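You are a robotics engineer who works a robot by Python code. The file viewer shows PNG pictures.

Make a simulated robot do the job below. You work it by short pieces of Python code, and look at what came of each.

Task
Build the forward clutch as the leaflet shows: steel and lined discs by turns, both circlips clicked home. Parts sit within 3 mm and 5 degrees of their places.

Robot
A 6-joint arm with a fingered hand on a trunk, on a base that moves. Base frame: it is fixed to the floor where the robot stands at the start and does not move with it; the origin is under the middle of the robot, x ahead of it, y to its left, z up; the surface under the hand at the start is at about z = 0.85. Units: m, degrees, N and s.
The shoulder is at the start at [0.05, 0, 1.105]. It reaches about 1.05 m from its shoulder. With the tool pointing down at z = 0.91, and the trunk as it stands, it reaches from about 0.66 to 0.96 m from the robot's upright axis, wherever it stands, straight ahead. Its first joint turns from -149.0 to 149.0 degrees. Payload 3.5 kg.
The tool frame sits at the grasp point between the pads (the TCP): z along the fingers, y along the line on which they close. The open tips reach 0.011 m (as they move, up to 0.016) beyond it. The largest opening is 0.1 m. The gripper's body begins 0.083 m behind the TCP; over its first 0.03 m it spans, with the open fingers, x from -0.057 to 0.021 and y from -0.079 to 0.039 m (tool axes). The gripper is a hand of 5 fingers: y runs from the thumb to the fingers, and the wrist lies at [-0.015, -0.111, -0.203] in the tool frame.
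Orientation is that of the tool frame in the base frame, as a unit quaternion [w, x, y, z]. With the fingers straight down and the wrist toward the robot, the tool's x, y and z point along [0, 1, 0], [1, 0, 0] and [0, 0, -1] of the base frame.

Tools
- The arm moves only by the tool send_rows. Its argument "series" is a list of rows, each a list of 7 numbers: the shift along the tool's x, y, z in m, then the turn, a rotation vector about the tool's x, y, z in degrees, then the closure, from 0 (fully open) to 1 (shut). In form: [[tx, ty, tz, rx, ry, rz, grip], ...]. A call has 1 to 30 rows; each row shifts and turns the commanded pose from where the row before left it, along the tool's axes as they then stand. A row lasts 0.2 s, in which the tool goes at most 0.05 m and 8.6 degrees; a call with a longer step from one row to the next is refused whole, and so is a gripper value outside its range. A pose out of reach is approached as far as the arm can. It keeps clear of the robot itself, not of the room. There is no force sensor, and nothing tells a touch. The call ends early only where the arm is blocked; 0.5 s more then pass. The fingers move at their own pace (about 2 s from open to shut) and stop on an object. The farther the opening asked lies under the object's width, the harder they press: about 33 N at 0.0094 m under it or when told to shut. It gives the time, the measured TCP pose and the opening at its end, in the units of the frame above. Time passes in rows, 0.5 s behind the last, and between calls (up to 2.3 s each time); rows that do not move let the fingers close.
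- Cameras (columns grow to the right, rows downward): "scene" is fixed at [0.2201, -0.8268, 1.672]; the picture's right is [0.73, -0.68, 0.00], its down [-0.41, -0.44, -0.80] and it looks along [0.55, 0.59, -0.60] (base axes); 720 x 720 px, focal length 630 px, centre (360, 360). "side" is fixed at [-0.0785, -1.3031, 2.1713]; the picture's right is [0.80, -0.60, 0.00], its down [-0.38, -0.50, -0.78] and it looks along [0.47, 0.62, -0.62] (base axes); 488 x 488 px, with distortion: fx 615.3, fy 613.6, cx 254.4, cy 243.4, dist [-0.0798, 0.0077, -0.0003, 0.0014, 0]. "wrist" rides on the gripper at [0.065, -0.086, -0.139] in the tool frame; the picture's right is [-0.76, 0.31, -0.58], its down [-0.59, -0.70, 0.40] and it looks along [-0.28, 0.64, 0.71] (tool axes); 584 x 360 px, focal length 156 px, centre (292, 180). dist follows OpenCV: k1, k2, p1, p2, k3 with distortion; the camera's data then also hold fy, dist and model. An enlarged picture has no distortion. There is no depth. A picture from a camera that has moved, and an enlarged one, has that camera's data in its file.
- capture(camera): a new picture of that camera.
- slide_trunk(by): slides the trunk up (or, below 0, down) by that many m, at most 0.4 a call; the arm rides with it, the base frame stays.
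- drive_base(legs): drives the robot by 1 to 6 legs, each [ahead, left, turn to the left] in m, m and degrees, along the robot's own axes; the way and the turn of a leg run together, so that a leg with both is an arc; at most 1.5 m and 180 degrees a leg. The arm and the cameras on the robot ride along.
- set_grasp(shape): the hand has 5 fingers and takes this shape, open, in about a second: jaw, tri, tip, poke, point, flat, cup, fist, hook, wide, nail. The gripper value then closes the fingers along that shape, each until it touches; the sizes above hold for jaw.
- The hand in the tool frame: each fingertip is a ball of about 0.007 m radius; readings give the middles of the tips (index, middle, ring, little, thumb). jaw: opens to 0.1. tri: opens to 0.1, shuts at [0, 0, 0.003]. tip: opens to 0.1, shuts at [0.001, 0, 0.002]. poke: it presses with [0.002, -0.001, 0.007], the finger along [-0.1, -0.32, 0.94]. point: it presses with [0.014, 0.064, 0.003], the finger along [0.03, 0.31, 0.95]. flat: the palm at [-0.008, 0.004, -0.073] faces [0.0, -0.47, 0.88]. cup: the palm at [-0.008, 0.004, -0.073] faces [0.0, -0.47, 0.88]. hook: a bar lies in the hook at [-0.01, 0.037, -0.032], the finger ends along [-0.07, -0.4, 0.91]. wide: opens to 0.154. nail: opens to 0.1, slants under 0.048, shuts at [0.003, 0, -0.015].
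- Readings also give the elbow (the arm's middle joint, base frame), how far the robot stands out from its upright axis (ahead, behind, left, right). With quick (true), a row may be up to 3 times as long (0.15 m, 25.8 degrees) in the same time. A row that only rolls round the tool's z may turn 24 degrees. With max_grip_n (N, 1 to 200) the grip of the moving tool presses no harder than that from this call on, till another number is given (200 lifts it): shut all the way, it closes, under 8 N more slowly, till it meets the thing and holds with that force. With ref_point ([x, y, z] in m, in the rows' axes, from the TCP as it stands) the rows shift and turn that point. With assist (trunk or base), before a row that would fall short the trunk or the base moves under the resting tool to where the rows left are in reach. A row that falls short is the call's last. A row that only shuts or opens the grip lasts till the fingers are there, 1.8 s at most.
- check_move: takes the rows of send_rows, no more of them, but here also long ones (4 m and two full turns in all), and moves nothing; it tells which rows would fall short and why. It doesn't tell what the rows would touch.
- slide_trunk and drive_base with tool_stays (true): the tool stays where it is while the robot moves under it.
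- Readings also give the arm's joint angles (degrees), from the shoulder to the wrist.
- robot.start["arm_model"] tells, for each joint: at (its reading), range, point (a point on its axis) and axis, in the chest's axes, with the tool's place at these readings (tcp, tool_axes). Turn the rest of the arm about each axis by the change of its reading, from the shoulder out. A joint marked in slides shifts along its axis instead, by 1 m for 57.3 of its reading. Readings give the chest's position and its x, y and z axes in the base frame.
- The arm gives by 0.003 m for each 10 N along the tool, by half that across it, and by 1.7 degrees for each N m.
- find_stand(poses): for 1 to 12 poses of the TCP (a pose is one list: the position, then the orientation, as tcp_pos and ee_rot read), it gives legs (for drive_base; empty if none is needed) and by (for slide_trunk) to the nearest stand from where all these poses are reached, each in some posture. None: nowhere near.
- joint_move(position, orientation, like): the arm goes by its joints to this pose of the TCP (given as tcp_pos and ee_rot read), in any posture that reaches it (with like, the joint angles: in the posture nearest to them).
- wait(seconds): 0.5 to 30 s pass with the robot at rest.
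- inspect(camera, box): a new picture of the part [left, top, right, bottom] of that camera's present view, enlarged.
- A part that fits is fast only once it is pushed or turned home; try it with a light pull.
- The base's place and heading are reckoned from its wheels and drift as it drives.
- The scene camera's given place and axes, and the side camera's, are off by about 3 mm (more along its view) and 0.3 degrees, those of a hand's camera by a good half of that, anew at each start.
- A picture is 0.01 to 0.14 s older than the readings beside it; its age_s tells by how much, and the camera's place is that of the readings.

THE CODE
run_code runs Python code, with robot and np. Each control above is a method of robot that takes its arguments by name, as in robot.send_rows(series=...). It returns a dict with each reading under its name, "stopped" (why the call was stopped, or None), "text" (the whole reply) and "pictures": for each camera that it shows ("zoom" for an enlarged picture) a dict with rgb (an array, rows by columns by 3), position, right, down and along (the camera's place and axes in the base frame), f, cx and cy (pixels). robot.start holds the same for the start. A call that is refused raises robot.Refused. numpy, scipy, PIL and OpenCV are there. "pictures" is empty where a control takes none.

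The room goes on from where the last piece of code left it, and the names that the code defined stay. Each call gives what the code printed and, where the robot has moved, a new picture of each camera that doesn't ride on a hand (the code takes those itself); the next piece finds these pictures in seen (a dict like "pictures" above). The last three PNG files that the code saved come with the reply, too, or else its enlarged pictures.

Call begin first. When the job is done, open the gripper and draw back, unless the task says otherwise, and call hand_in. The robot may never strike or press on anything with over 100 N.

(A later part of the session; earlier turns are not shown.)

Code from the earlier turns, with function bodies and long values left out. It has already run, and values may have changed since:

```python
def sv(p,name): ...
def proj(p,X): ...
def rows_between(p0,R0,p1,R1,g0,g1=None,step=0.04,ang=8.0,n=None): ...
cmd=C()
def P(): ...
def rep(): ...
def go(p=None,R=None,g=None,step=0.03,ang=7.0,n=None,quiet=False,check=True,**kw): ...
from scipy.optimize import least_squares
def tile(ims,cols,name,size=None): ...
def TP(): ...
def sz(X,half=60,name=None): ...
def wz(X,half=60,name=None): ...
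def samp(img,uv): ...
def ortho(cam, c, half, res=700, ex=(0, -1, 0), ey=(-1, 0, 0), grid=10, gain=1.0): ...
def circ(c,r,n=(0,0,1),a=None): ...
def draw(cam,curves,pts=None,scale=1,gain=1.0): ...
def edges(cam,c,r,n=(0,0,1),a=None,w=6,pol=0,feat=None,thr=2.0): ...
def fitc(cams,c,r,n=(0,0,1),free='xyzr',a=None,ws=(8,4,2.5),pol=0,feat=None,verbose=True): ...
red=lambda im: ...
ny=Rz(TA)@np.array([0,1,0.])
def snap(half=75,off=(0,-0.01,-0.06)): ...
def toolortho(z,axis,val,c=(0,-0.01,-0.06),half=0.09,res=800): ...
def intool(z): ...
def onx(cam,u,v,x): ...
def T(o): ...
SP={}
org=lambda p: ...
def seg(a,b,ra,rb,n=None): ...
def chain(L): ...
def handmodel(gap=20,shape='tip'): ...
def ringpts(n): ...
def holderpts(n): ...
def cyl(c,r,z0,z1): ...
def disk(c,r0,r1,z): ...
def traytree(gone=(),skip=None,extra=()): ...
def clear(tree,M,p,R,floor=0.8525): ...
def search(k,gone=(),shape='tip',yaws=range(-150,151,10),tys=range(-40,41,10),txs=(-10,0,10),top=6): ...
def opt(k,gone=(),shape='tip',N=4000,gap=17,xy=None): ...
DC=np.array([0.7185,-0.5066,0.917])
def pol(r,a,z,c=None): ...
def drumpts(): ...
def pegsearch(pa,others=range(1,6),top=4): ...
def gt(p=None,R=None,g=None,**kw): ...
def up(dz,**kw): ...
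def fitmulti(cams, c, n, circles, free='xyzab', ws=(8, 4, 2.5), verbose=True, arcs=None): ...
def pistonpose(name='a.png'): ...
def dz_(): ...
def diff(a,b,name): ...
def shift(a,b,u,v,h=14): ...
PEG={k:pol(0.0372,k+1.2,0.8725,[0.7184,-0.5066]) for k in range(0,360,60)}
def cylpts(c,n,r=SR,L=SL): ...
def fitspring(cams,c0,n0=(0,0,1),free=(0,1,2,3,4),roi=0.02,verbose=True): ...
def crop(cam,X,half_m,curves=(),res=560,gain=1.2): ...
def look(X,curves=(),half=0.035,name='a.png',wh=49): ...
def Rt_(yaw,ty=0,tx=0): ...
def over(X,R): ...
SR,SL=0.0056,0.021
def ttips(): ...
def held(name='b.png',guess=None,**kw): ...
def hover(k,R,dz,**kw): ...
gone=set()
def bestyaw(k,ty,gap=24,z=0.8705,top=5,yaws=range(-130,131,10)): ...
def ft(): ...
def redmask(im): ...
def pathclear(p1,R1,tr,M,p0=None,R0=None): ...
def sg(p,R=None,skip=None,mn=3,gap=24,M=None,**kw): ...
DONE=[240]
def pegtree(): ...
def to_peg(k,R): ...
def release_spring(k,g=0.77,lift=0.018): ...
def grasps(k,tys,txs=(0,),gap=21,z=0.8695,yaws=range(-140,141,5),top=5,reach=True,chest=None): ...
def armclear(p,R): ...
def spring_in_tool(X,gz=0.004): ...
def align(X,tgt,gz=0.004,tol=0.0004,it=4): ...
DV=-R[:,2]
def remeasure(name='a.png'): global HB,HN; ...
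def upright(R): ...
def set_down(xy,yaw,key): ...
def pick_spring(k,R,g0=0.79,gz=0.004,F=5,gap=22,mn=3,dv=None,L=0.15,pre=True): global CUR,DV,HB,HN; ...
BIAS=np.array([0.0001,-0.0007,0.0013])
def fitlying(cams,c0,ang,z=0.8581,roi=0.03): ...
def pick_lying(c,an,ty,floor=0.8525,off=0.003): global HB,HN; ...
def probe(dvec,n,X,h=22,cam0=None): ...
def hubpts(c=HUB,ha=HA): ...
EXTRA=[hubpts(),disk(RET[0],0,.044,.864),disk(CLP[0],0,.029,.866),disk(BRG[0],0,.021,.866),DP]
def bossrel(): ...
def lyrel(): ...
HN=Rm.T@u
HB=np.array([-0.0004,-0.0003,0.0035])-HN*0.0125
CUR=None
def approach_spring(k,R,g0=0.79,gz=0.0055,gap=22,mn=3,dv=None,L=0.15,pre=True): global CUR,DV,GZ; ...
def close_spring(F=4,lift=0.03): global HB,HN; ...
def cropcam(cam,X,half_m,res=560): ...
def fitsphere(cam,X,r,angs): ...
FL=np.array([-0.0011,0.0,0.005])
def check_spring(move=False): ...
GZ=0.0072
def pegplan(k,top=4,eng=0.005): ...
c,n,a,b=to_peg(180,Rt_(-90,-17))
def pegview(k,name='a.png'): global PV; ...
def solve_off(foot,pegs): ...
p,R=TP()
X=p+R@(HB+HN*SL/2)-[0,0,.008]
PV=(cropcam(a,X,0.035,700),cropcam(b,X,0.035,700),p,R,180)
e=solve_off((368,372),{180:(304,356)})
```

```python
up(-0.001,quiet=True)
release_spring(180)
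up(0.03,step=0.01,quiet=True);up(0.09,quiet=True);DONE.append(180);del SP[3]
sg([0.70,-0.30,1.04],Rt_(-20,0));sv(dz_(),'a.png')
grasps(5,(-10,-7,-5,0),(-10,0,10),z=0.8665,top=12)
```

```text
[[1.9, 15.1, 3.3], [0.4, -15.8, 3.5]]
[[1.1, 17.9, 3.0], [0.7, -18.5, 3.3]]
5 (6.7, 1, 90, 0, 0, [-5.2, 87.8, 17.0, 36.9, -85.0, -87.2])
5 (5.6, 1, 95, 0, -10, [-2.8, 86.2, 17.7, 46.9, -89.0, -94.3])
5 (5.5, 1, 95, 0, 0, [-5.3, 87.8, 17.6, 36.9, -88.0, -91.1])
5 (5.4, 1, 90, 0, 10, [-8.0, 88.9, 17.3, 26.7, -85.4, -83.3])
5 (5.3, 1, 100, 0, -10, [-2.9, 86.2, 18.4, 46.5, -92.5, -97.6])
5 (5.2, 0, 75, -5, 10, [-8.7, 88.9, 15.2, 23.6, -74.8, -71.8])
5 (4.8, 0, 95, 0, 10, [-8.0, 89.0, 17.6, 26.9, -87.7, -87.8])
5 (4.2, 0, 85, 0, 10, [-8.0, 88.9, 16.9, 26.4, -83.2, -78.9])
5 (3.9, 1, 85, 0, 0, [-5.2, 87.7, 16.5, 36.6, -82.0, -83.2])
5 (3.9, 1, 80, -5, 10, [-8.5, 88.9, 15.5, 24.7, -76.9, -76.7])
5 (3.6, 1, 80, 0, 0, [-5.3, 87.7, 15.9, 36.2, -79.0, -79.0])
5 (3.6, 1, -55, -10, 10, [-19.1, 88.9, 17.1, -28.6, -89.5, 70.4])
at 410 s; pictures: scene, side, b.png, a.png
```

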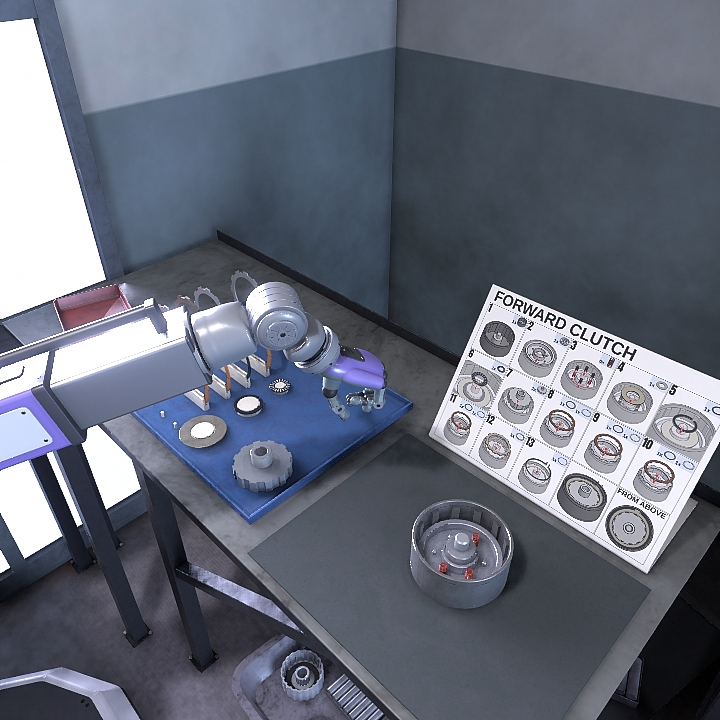

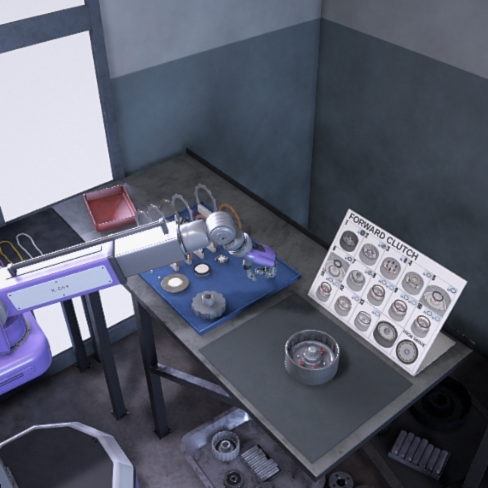

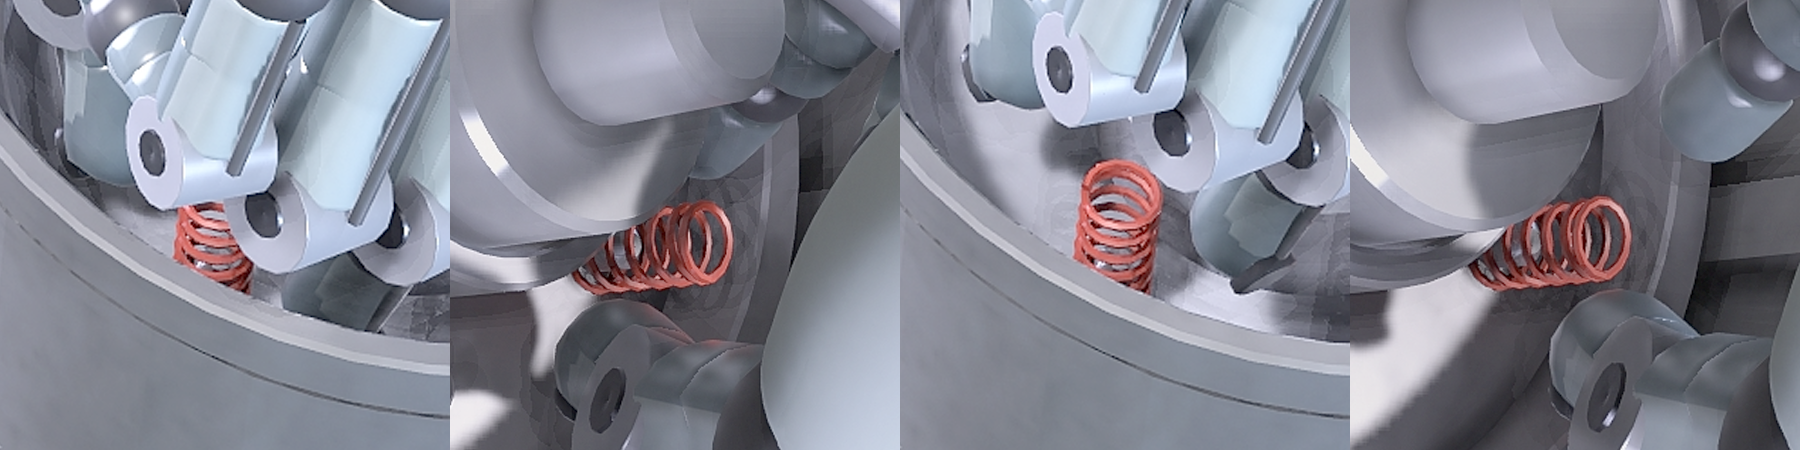

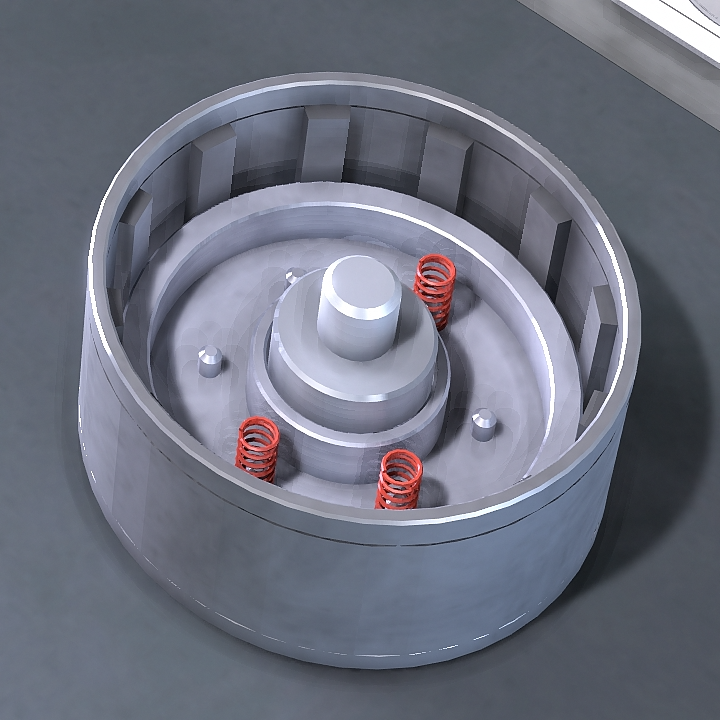

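```python
def approach_spring(k,R,g0=0.79,gz=0.007,gap=22,mn=3,dv=None,L=0.15,pre=True):
    global DV,CUR,GZ
    top=SP[k][2];dv=-R[:,2] if dv is None else np.array(dv,float);X=np.array([*SP[k][:2],top-gz]);DV=dv;CUR=k;GZ=gz
    print('arm clearance',armclear(over(X,R),R).round(0))
    if pre: sg(over(X+dv*L,R),R,g=g0,max_grip_n=15)
    sg(over(X+dv*0.024,R),R,step=0.010,skip=k,gap=gap,mn=mn);rep()
    s,b=spring_in_tool(SP[k],gz);e=s-FL+R.T@dv*0.024;print('early',(e*1000).round(1));assert np.linalg.norm(e)<0.005
    gt(over(X,R)+R@[e[0],e[1],0]*0.6,R,step=0.005)
    check_spring(True)
tr=traytree(gone,5,EXTRA);M=handmodel(21)
for yaw in(84,88,92,96):
    print(yaw,[round(min(clear(tr,M,over([*SP[5][:2],.8665+h],Rt_(yaw,ty)),Rt_(yaw,ty)) for h in np.arange(0,.14,.005))*1000,1) for ty in(-4,-3,-2,-1,0,2)])
sg([0.78,0.0,1.05],Rt_(40,0))
approach_spring(5,Rt_(91,-1),dv=[0,0,1],L=0.16)
```

```text
84 [np.float64(-1.2), np.float64(-0.1), np.float64(1.2), np.float64(2.4), np.float64(3.7), np.float64(2.9)]
88 [np.float64(-1.1), np.float64(0.1), np.float64(1.7), np.float64(3.4), np.float64(5.3), np.float64(3.8)]
92 [np.float64(-0.1), np.float64(1.8), np.float64(3.9), np.float64(5.5), np.float64(7.1), np.float64(5.0)]
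96 [np.float64(-1.1), np.float64(0.4), np.float64(1.9), np.float64(3.5), np.float64(5.0), np.float64(6.4)]
arm clearance 38.0
would fall short: row 6, 7, 8 (row 6: the arm would meet the robot's body; short by 0.023 m and 6.0 degrees; the last pose is in reach with the trunk moved by 0.1 m; with assist the robot looks for a place from which the rows are in reach)
fingertips at the last pose, as now bent (base frame): [[0.806, 0.196, 1.031], [0.815, 0.166, 1.067], [0.83, 0.161, 1.074], [0.84, 0.163, 1.083], [0.808, 0.159, 1.031]]
Traceback (most recent call last):
  File "code88", line 6, in approach_spring
    if pre: sg(over(X+dv*L,R),R,g=g0,max_grip_n=15)
            ~~^^^^^^^^^^^^^^^^^^^^^^^^^^^^^^^^^^^^^
  File "code51", line 10, in sg
    kw.setdefault('quiet',True);return gt(p,R,**kw)
                                       ~~^^^^^^^^^^
  File "code30", line 4, in gt
    return go(None if p is None else np.asarray(p,float)-BIAS,R,g,**kw)
  File "code8", line 29, in go
    if 'every row is in reach' not in t: print(t); raise RuntimeError('reach')
                                                   ^^^^^^^^^^^^^^^^^^^^^^^^^^^
RuntimeError: reach
at 413 s; pictures: scene, side
```

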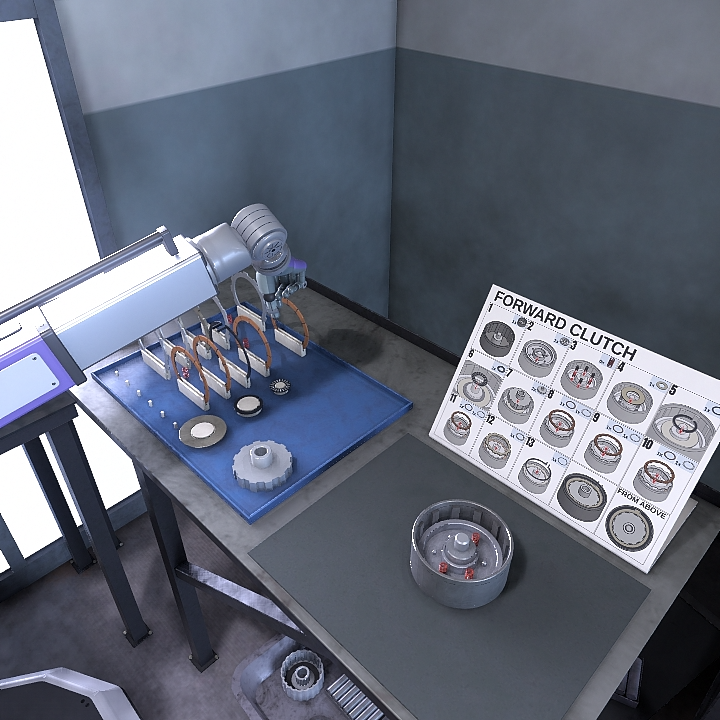

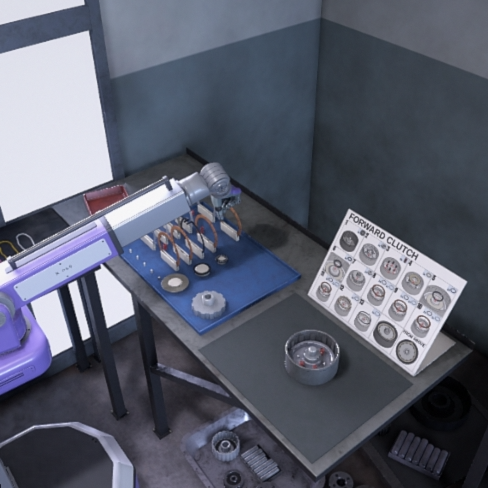

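```python
def chk(way):
    p,R=cmd.p,cmd.R;rows=[]
    for q,S in way:
        q=np.array(q)-BIAS;rows+=rows_between(p,R,q,S,cmd.g,step=0.06,ang=15);p,R=q,S
    return robot.check_move(series=rows)['text'].split('\n')[0]
R5=Rt_(92,0);X5=np.array([*SP[5][:2],.8665])
pin=over(X5+[0,0,.024],R5);pout=pin-ny*0.22
print(chk([([0.80,-0.06,0.97],Rt_(50,0)),(pout,R5),(pin,R5),(over(X5,R5),R5)]))
print(pathclear(pin,R5,tr,M,pout,R5))
```

```text
every row is in reach
7.117901768775692
at 413 s; pictures: scene, side
```

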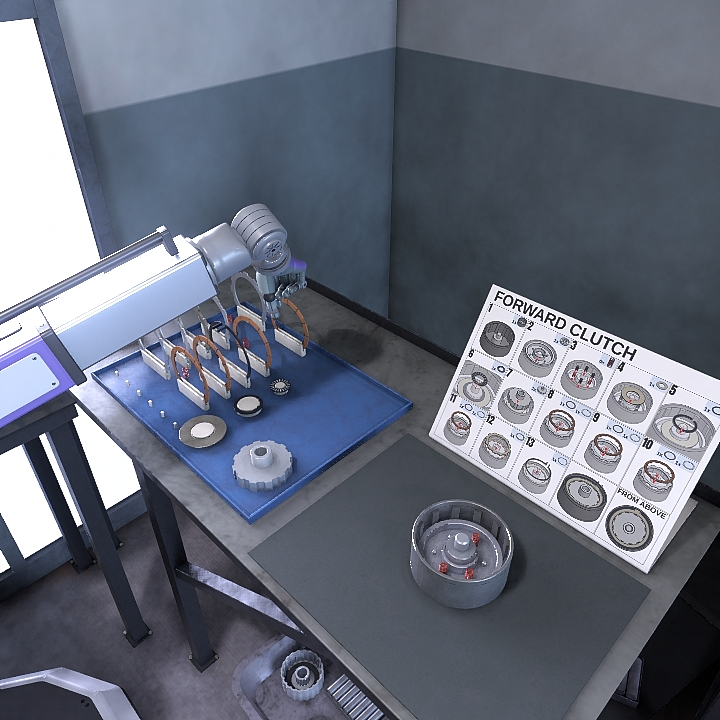

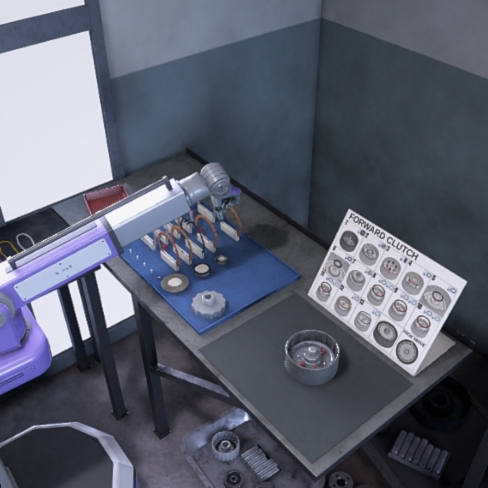

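```python
sg([0.80,-0.06,0.97],Rt_(50,0),g=0.79,max_grip_n=15);sg(pout,R5);sg(pin-ny*0.11,R5,step=0.012)
sv(sz(P()+[0,0.02,0.04],80),'b.png')
approach_spring(5,R5,dv=[0,0,1],pre=False)
```

```text
arm clearance 38.0
t 421.2 tcp [0.807  0.1785 0.8986] err mm [-1.3 -1.9  4.4] rot err [-0.35  0.11 -0.05] gap 0.0198 q [-5.0, 89.8, 0.0, 17.1, 36.7, -87.9, -87.7] trunk [-0.6, 0.11] stop None
early [-2.1  0.7  0.9]
t 422.6 tcp [0.807  0.1778 0.8741] err mm [-2.5 -3.1  3.9] rot err [-0.23  0.11  0.06] gap 0.0198 q [-5.0, 88.1, 0.0, 17.1, 36.8, -86.5, -88.8] trunk [-0.6, 0.11] stop None
spring - finger line (tool) [-1.9  0.8  0.6]
spring - finger line (tool) [-0.3  0.4  0.3]
at 423 s; pictures: scene, side, b.png, c.png
```

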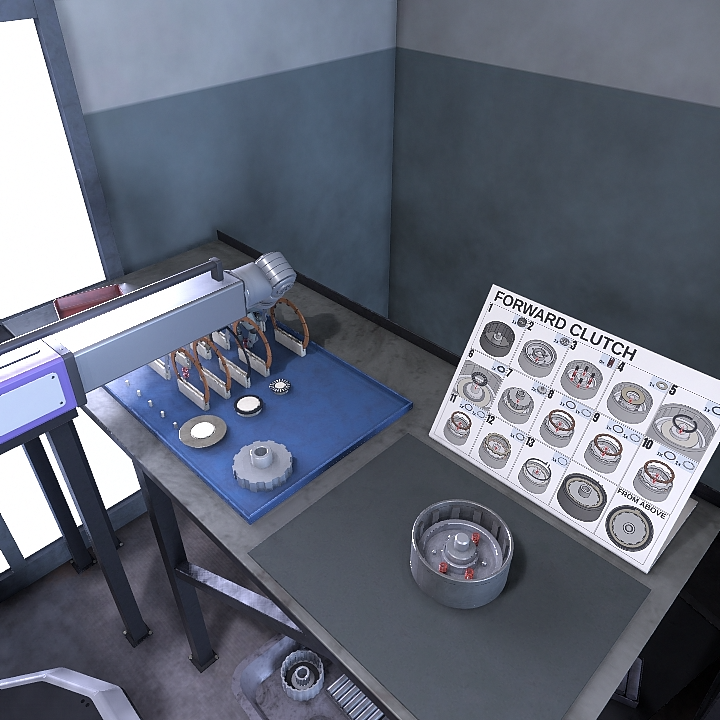

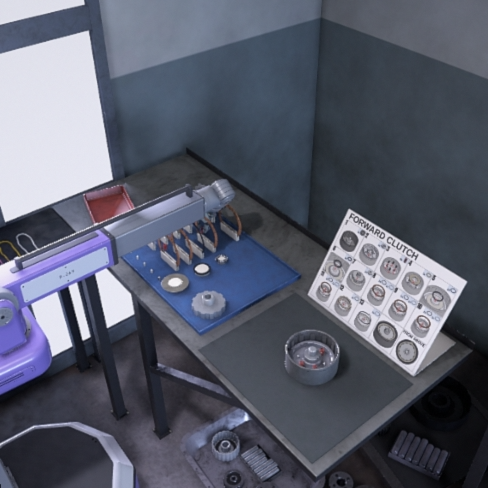

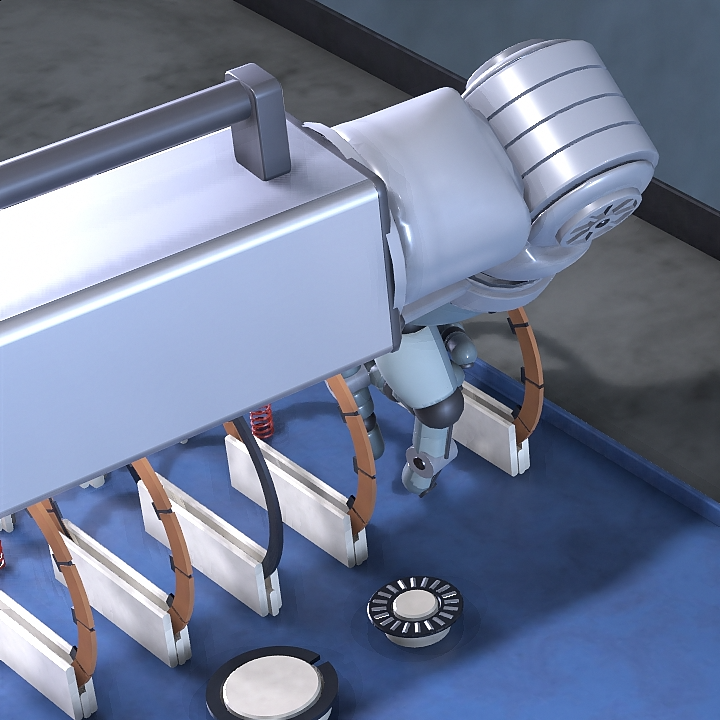

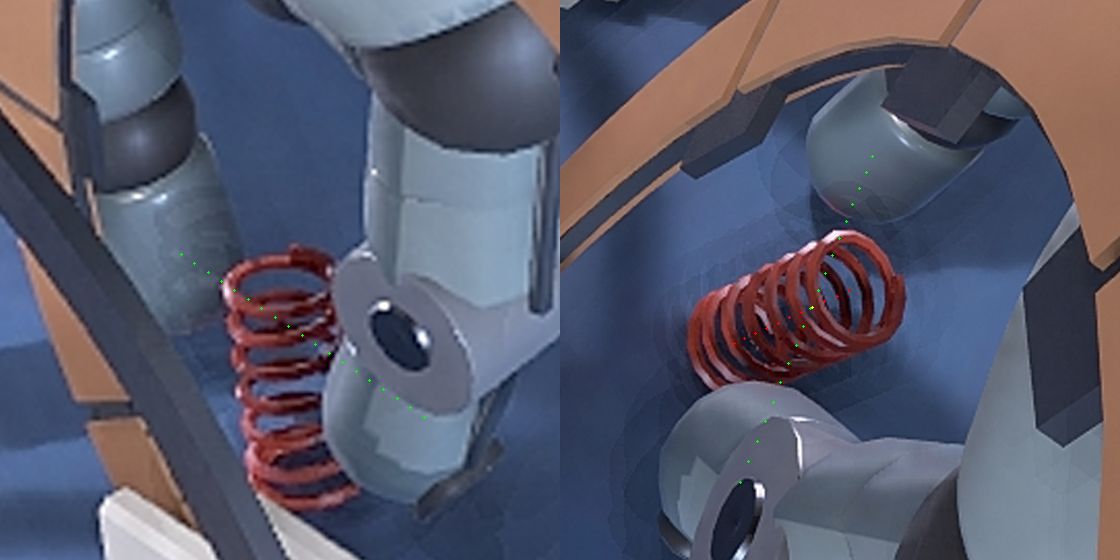

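```python
close_spring(lift=0.025)
sg(cmd.p+BIAS-ny*0.24,skip=5,step=0.015,gap=18)
sg([0.78,-0.12,0.95],Rt_(10,0),skip=5,step=0.02,ang=6)
remeasure('c.png')
print(pegplan(60));print(pegplan(120))
```

```text
[[1.3, 15.5, 2.7], [-0.5, -15.1, 2.4]]
[[1.5, 10.5, 2.8], [0.1, -11.4, 3.0]] 0.0068
[[1.5, 10.5, 2.8], [0.1, -11.4, 3.0]] 0.0068
spring c [0.8111 0.1824 0.8862] n [0.199 0.22  0.955] bottom [0.809  0.1801 0.8762] cost 0.58 [14, 15]
 in tool: bottom [ 1.  -0.4 20.3] axis [-0.206  0.209 -0.956]
spring c [ 0.7797 -0.1213  0.943 ] n [ 0.053 -0.031  0.998] bottom [ 0.7792 -0.121   0.9326] cost 3.12 [19, 24]
 in tool: bottom [-0.2 -0.5 18.4] axis [-0.039  0.047 -0.998]
[(2.6, -28, -6.2, 13.8, -51), (2.6, -32, -6.2, 13.8, -51), (2.4, -24, -4.2, 14.0, -51), (1.9, -28, -4.2, 13.9, -51)]
[(2.6, 28, -6.2, 15.6, -73), (2.5, 32, -6.2, 16.0, -75), (2.3, 36, -4.2, 16.9, -79), (2.0, 32, -4.2, 16.4, -77)]
at 435 s; pictures: scene, side, b.png, a.png, c.png
```

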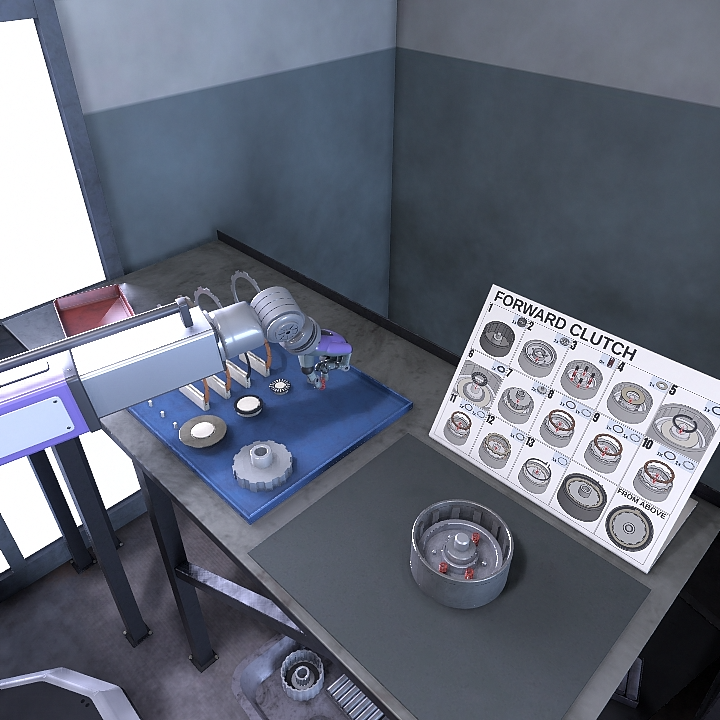

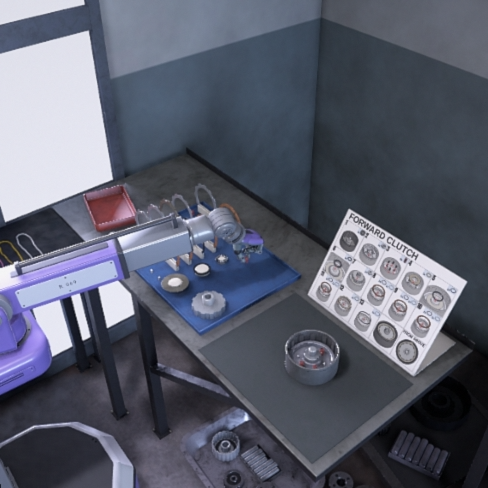

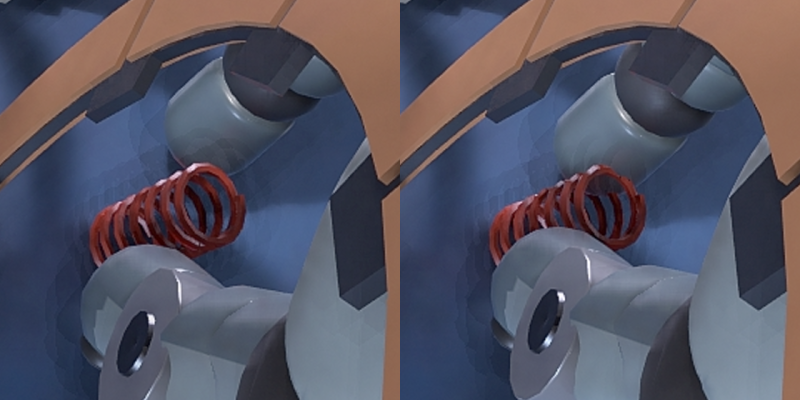

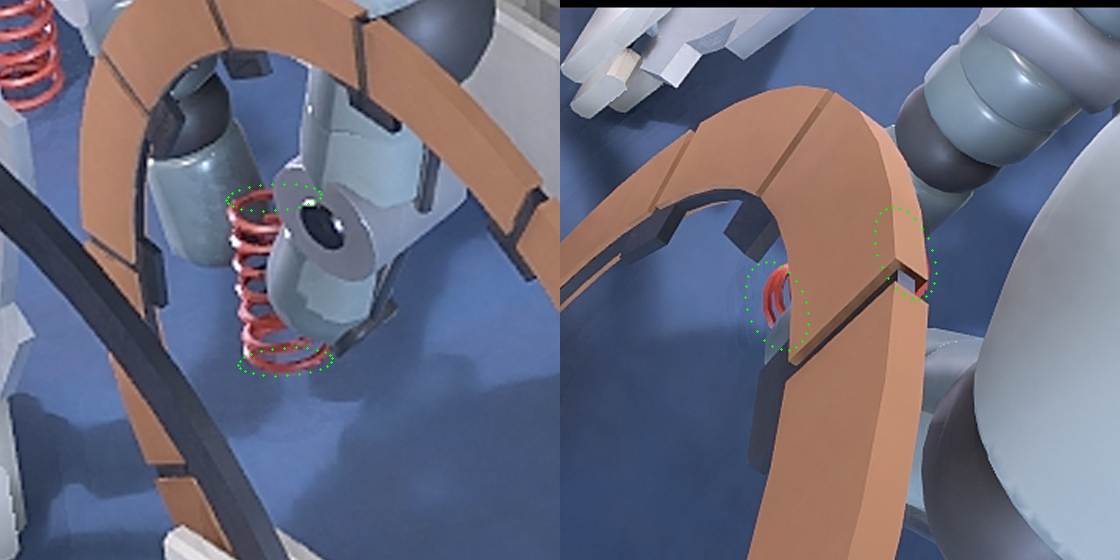

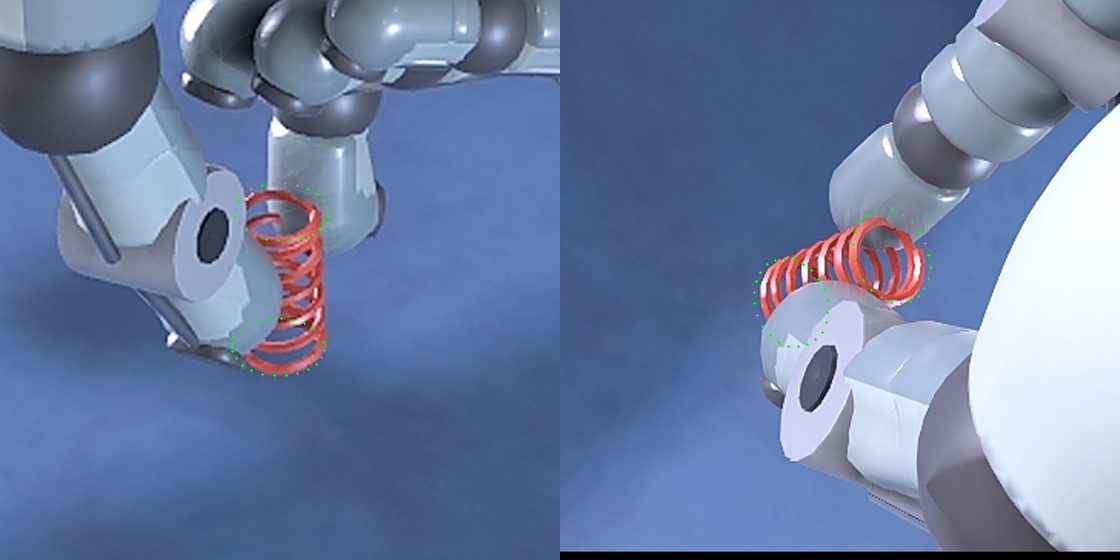

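```python
def to_peg(k,R):
    sg([cmd.p[0],cmd.p[1],max(cmd.p[2],0.99)],gap=20,mn=2,skip=CUR)
    sg(PEG[k]+[0,0,0.10]-R@HB,R,skip=CUR);hover(k,R,0.05,quiet=True);hover(k,R,0.018,step=0.012,quiet=True);pegview(k,'b.png')
    hover(k,R,0.005,step=0.005);pegview(k)
del SP[5];CUR=None
to_peg(120,Rt_(30,-7))
```

```text
by hand pose [-0.4 -0.5 19.2] pred foot in scene [357. 375.] pred pegs in wrist {0: [692.0, 412.0], 60: [461.0, 226.0], 120: [212.0, 395.0]}
t 442.0 tcp [ 0.6975 -0.4741  0.8997] err mm [-0.7 -2.4  4.4] rot err [ 0.    0.11 -0.02] gap 0.0068 q [43.6, 90.0, 0.0, 15.7, 34.6, -74.7, -80.7] trunk [-0.6, 0.11] stop None
by hand pose [-0.5 -0.5  5.9] pred foot in scene [357. 375.] pred pegs in wrist {60: [546.0, 196.0], 120: [298.0, 370.0]}
at 442 s; pictures: scene, side, b.png, a.png
```

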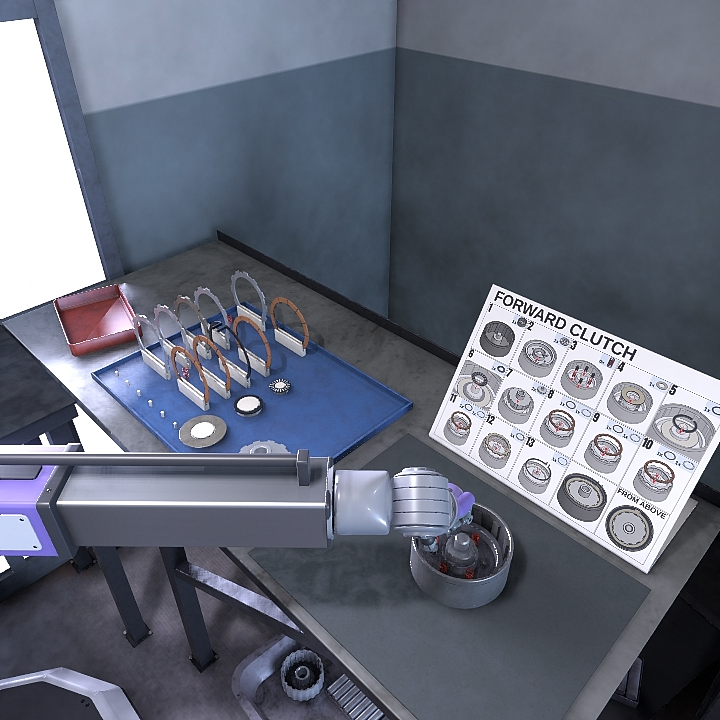

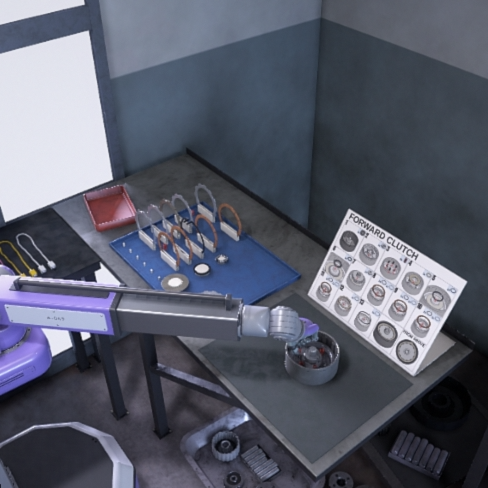

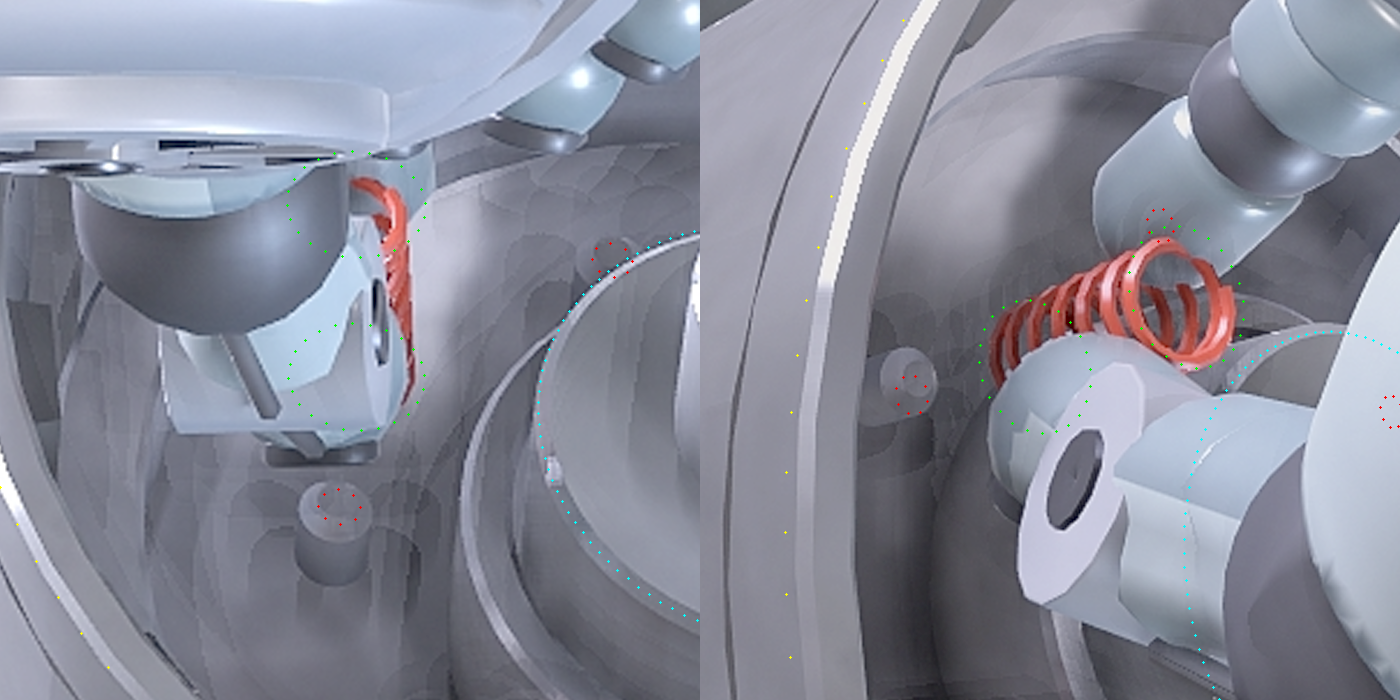

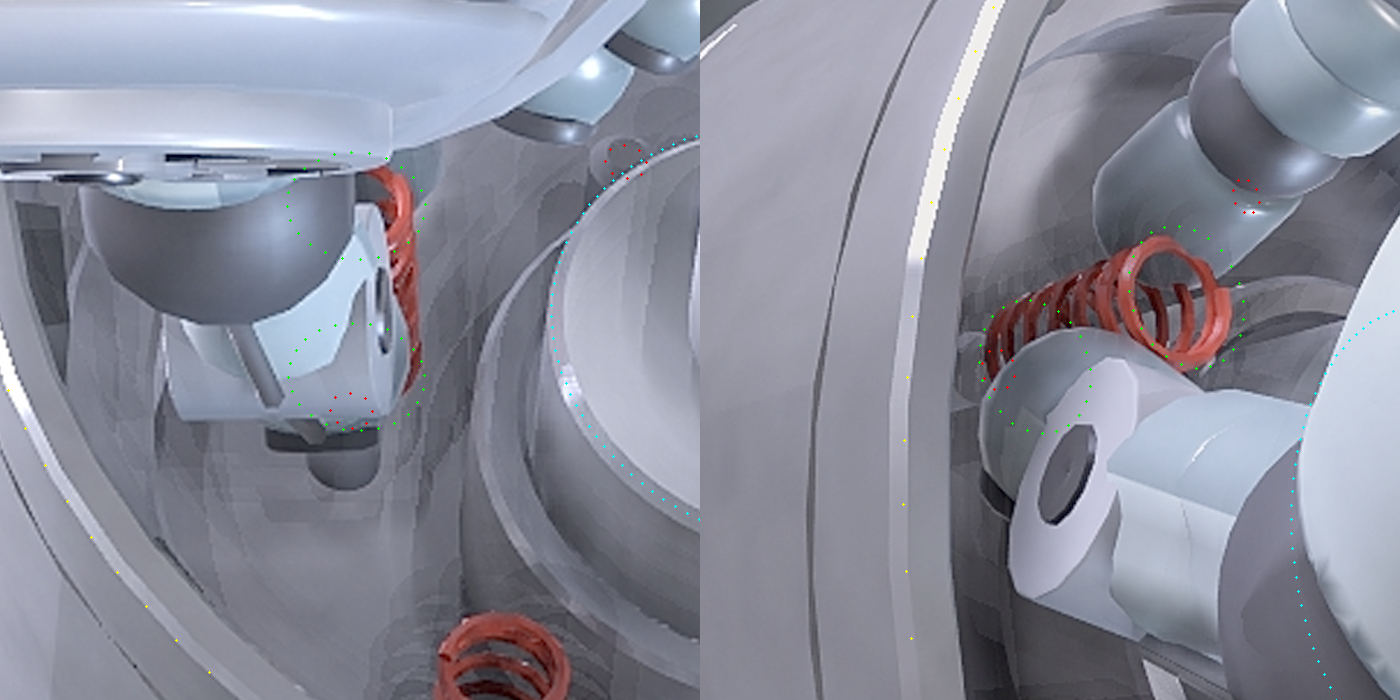

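```python
e=solve_off((360,372),{120:(298,358)})
print(e)
print(BIAS, HB, HN)
rep()
```

```text
hand off [-0.7 -0.6  0.9] foot-peg [-1.1 -1.1  6.8] res [-0.2  0.4 -0.3  0.3 -0.1 -0.1  0.1]
[-0.0011 -0.0011  0.0068]
[ 0.0001 -0.0007  0.0013] [-0.0002 -0.0005  0.0184] [-0.0387  0.0467 -0.9982]
t 442.0 tcp [ 0.6975 -0.4741  0.8997] err mm [-0.7 -2.4  4.4] rot err [ 0.    0.11 -0.02] gap 0.0068 q [43.6, 90.0, 0.0, 15.7, 34.6, -74.7, -80.7] trunk [-0.6, 0.11] stop None
at 442 s; pictures: none, as the robot has not moved
```

```python
print(type(cmd), cmd)
go(cmd['p']+np.array([0.0009,0.0009,-0.004]),step=0.0015)
pegview(120)
```

```text
<class 'C'> <C object at 0x7f5375df1400>
Traceback (most recent call last):
  File "code94", line 2, in <module>
    go(cmd['p']+np.array([0.0009,0.0009,-0.004]),step=0.0015)
       ~~~^^^^^
TypeError: 'C' object is not subscriptable
at 442 s; pictures: none, as the robot has not moved
```

```python
print(cmd.p,cmd.g)
go(cmd.p+np.array([0.0009,0.0009,-0.004]),step=0.0015)
pegview(120)
```

```text
[ 0.6982 -0.4717  0.8953] 0.95
t 442.9 tcp [ 0.6976 -0.4732  0.8966] err mm [-1.5 -2.4  5.3] rot err [-0.09  0.17  0.03] gap 0.0068 q [43.5, 89.7, 0.0, 15.7, 34.6, -74.4, -80.8] trunk [-0.6, 0.11] stop None
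by hand pose [0.  0.4 2.4] pred foot in scene [357. 375.] pred pegs in wrist {60: [571.0, 198.0], 120: [323.0, 374.0]}
at 443 s; pictures: scene, side, a.png
```

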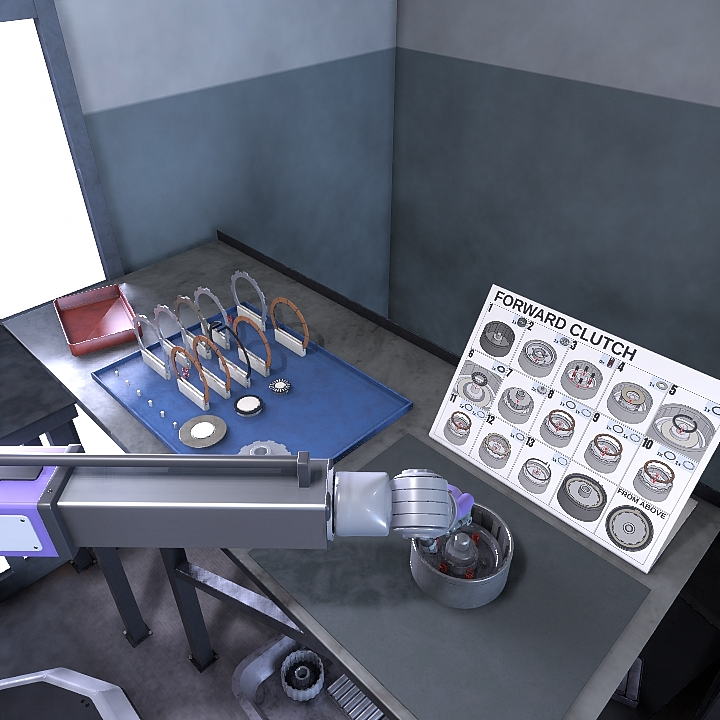

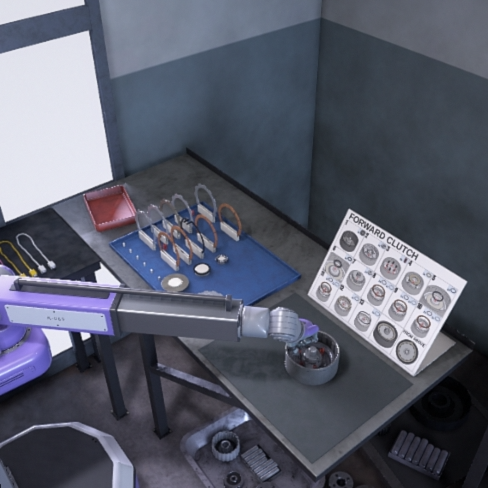

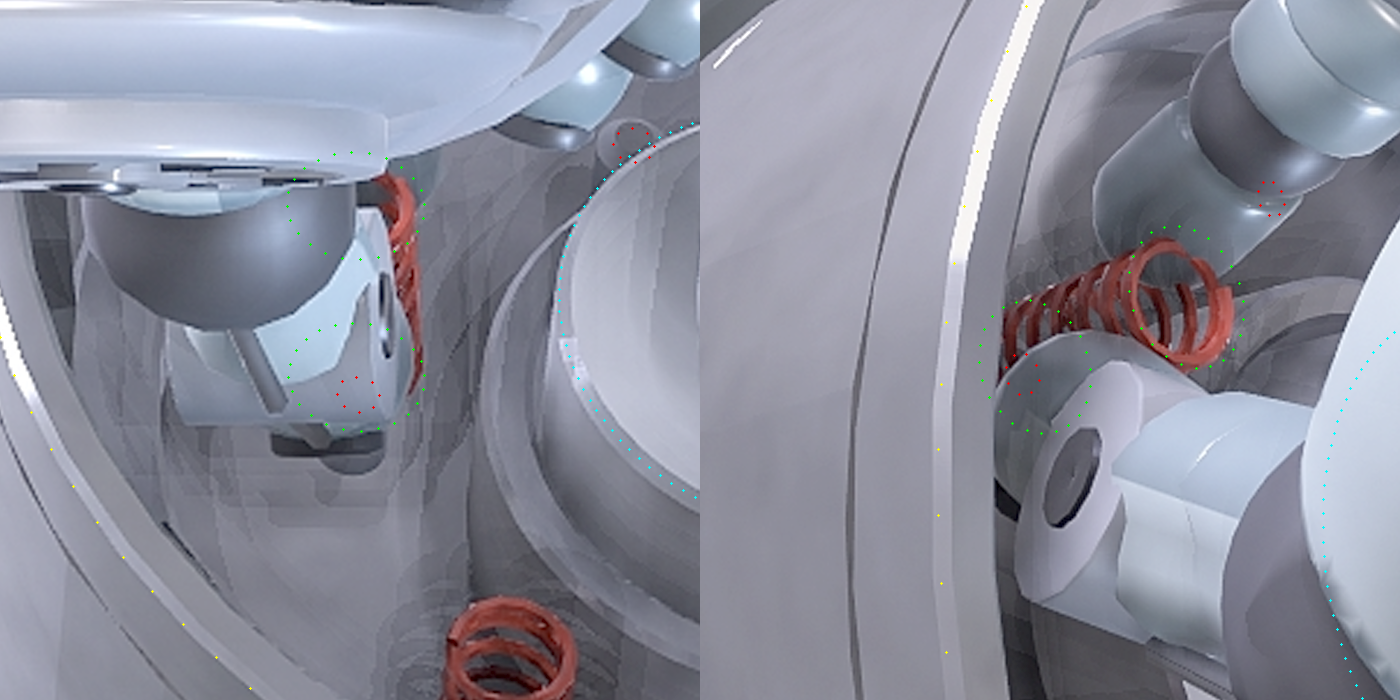

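```python
up(-0.003,step=0.0012)
up(-0.003,step=0.0012)
pegview(120)
```

```text
t 443.7 tcp [ 0.6989 -0.4721  0.8938] err mm [-0.2 -1.3  5.5] rot err [-0.09  0.17  0.03] gap 0.0068 q [43.5, 89.5, 0.0, 15.7, 34.7, -74.2, -81.0] trunk [-0.6, 0.11] stop None
t 444.8 tcp [ 0.6994 -0.4728  0.891 ] err mm [ 0.3 -2.   5.7] rot err [-0.09  0.17  0.03] gap 0.0068 q [43.5, 89.2, 0.0, 15.8, 34.7, -74.0, -81.1] trunk [-0.6, 0.11] stop None
by hand pose [ 0.9  0.6 -3.4] pred foot in scene [357. 375.] pred pegs in wrist {60: [607.0, 191.0], 120: [358.0, 370.0]}
at 445 s; pictures: scene, side, a.png
```

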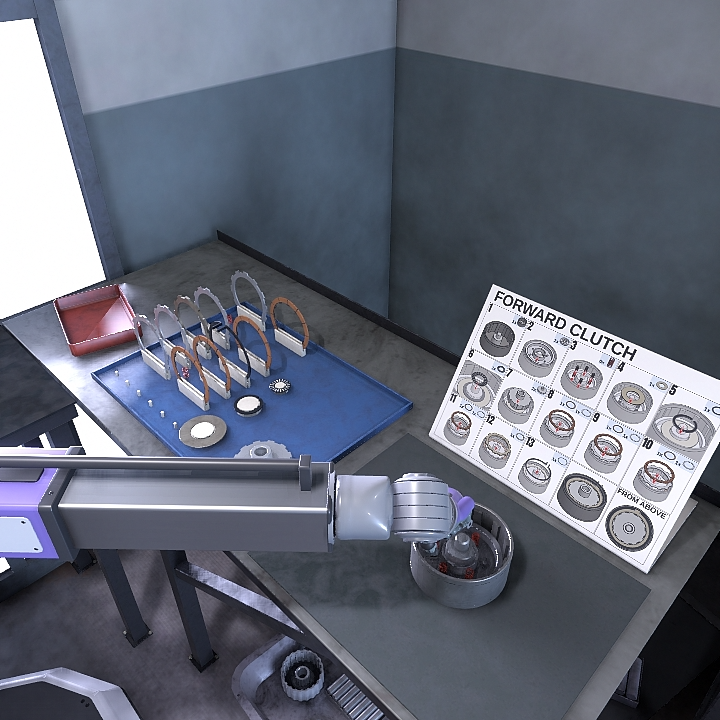

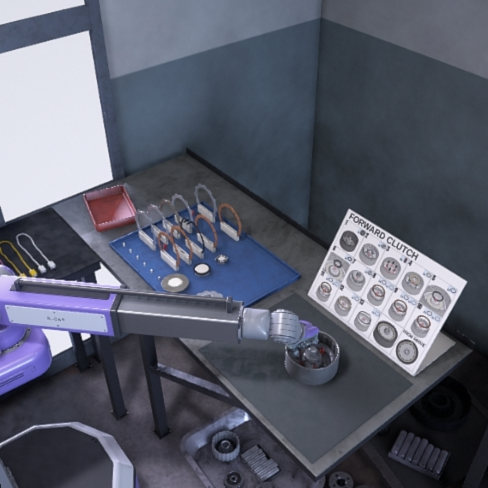

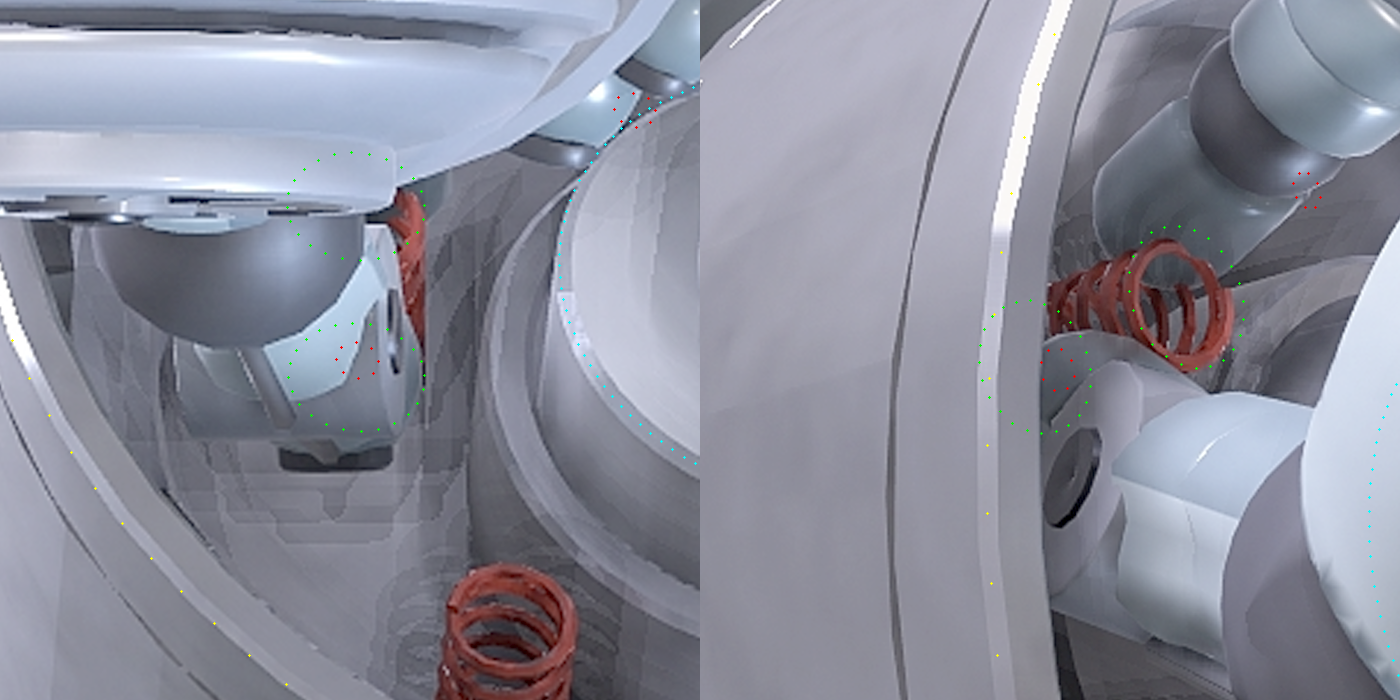

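```python
go(cmd.p+np.array([-0.0004,0,-0.0028]),step=0.0012)
pegview(120)
```

```text
t 445.6 tcp [ 0.6987 -0.4731  0.8884] err mm [-0.  -2.3  5.9] rot err [-0.09  0.17  0.03] gap 0.0068 q [43.5, 89.1, 0.0, 15.7, 34.7, -73.9, -81.2] trunk [-0.6, 0.11] stop None
by hand pose [ 0.4  0.4 -6.1] pred foot in scene [357. 375.] pred pegs in wrist {60: [629.0, 181.0], 120: [381.0, 360.0]}
at 446 s; pictures: scene, side, a.png
```

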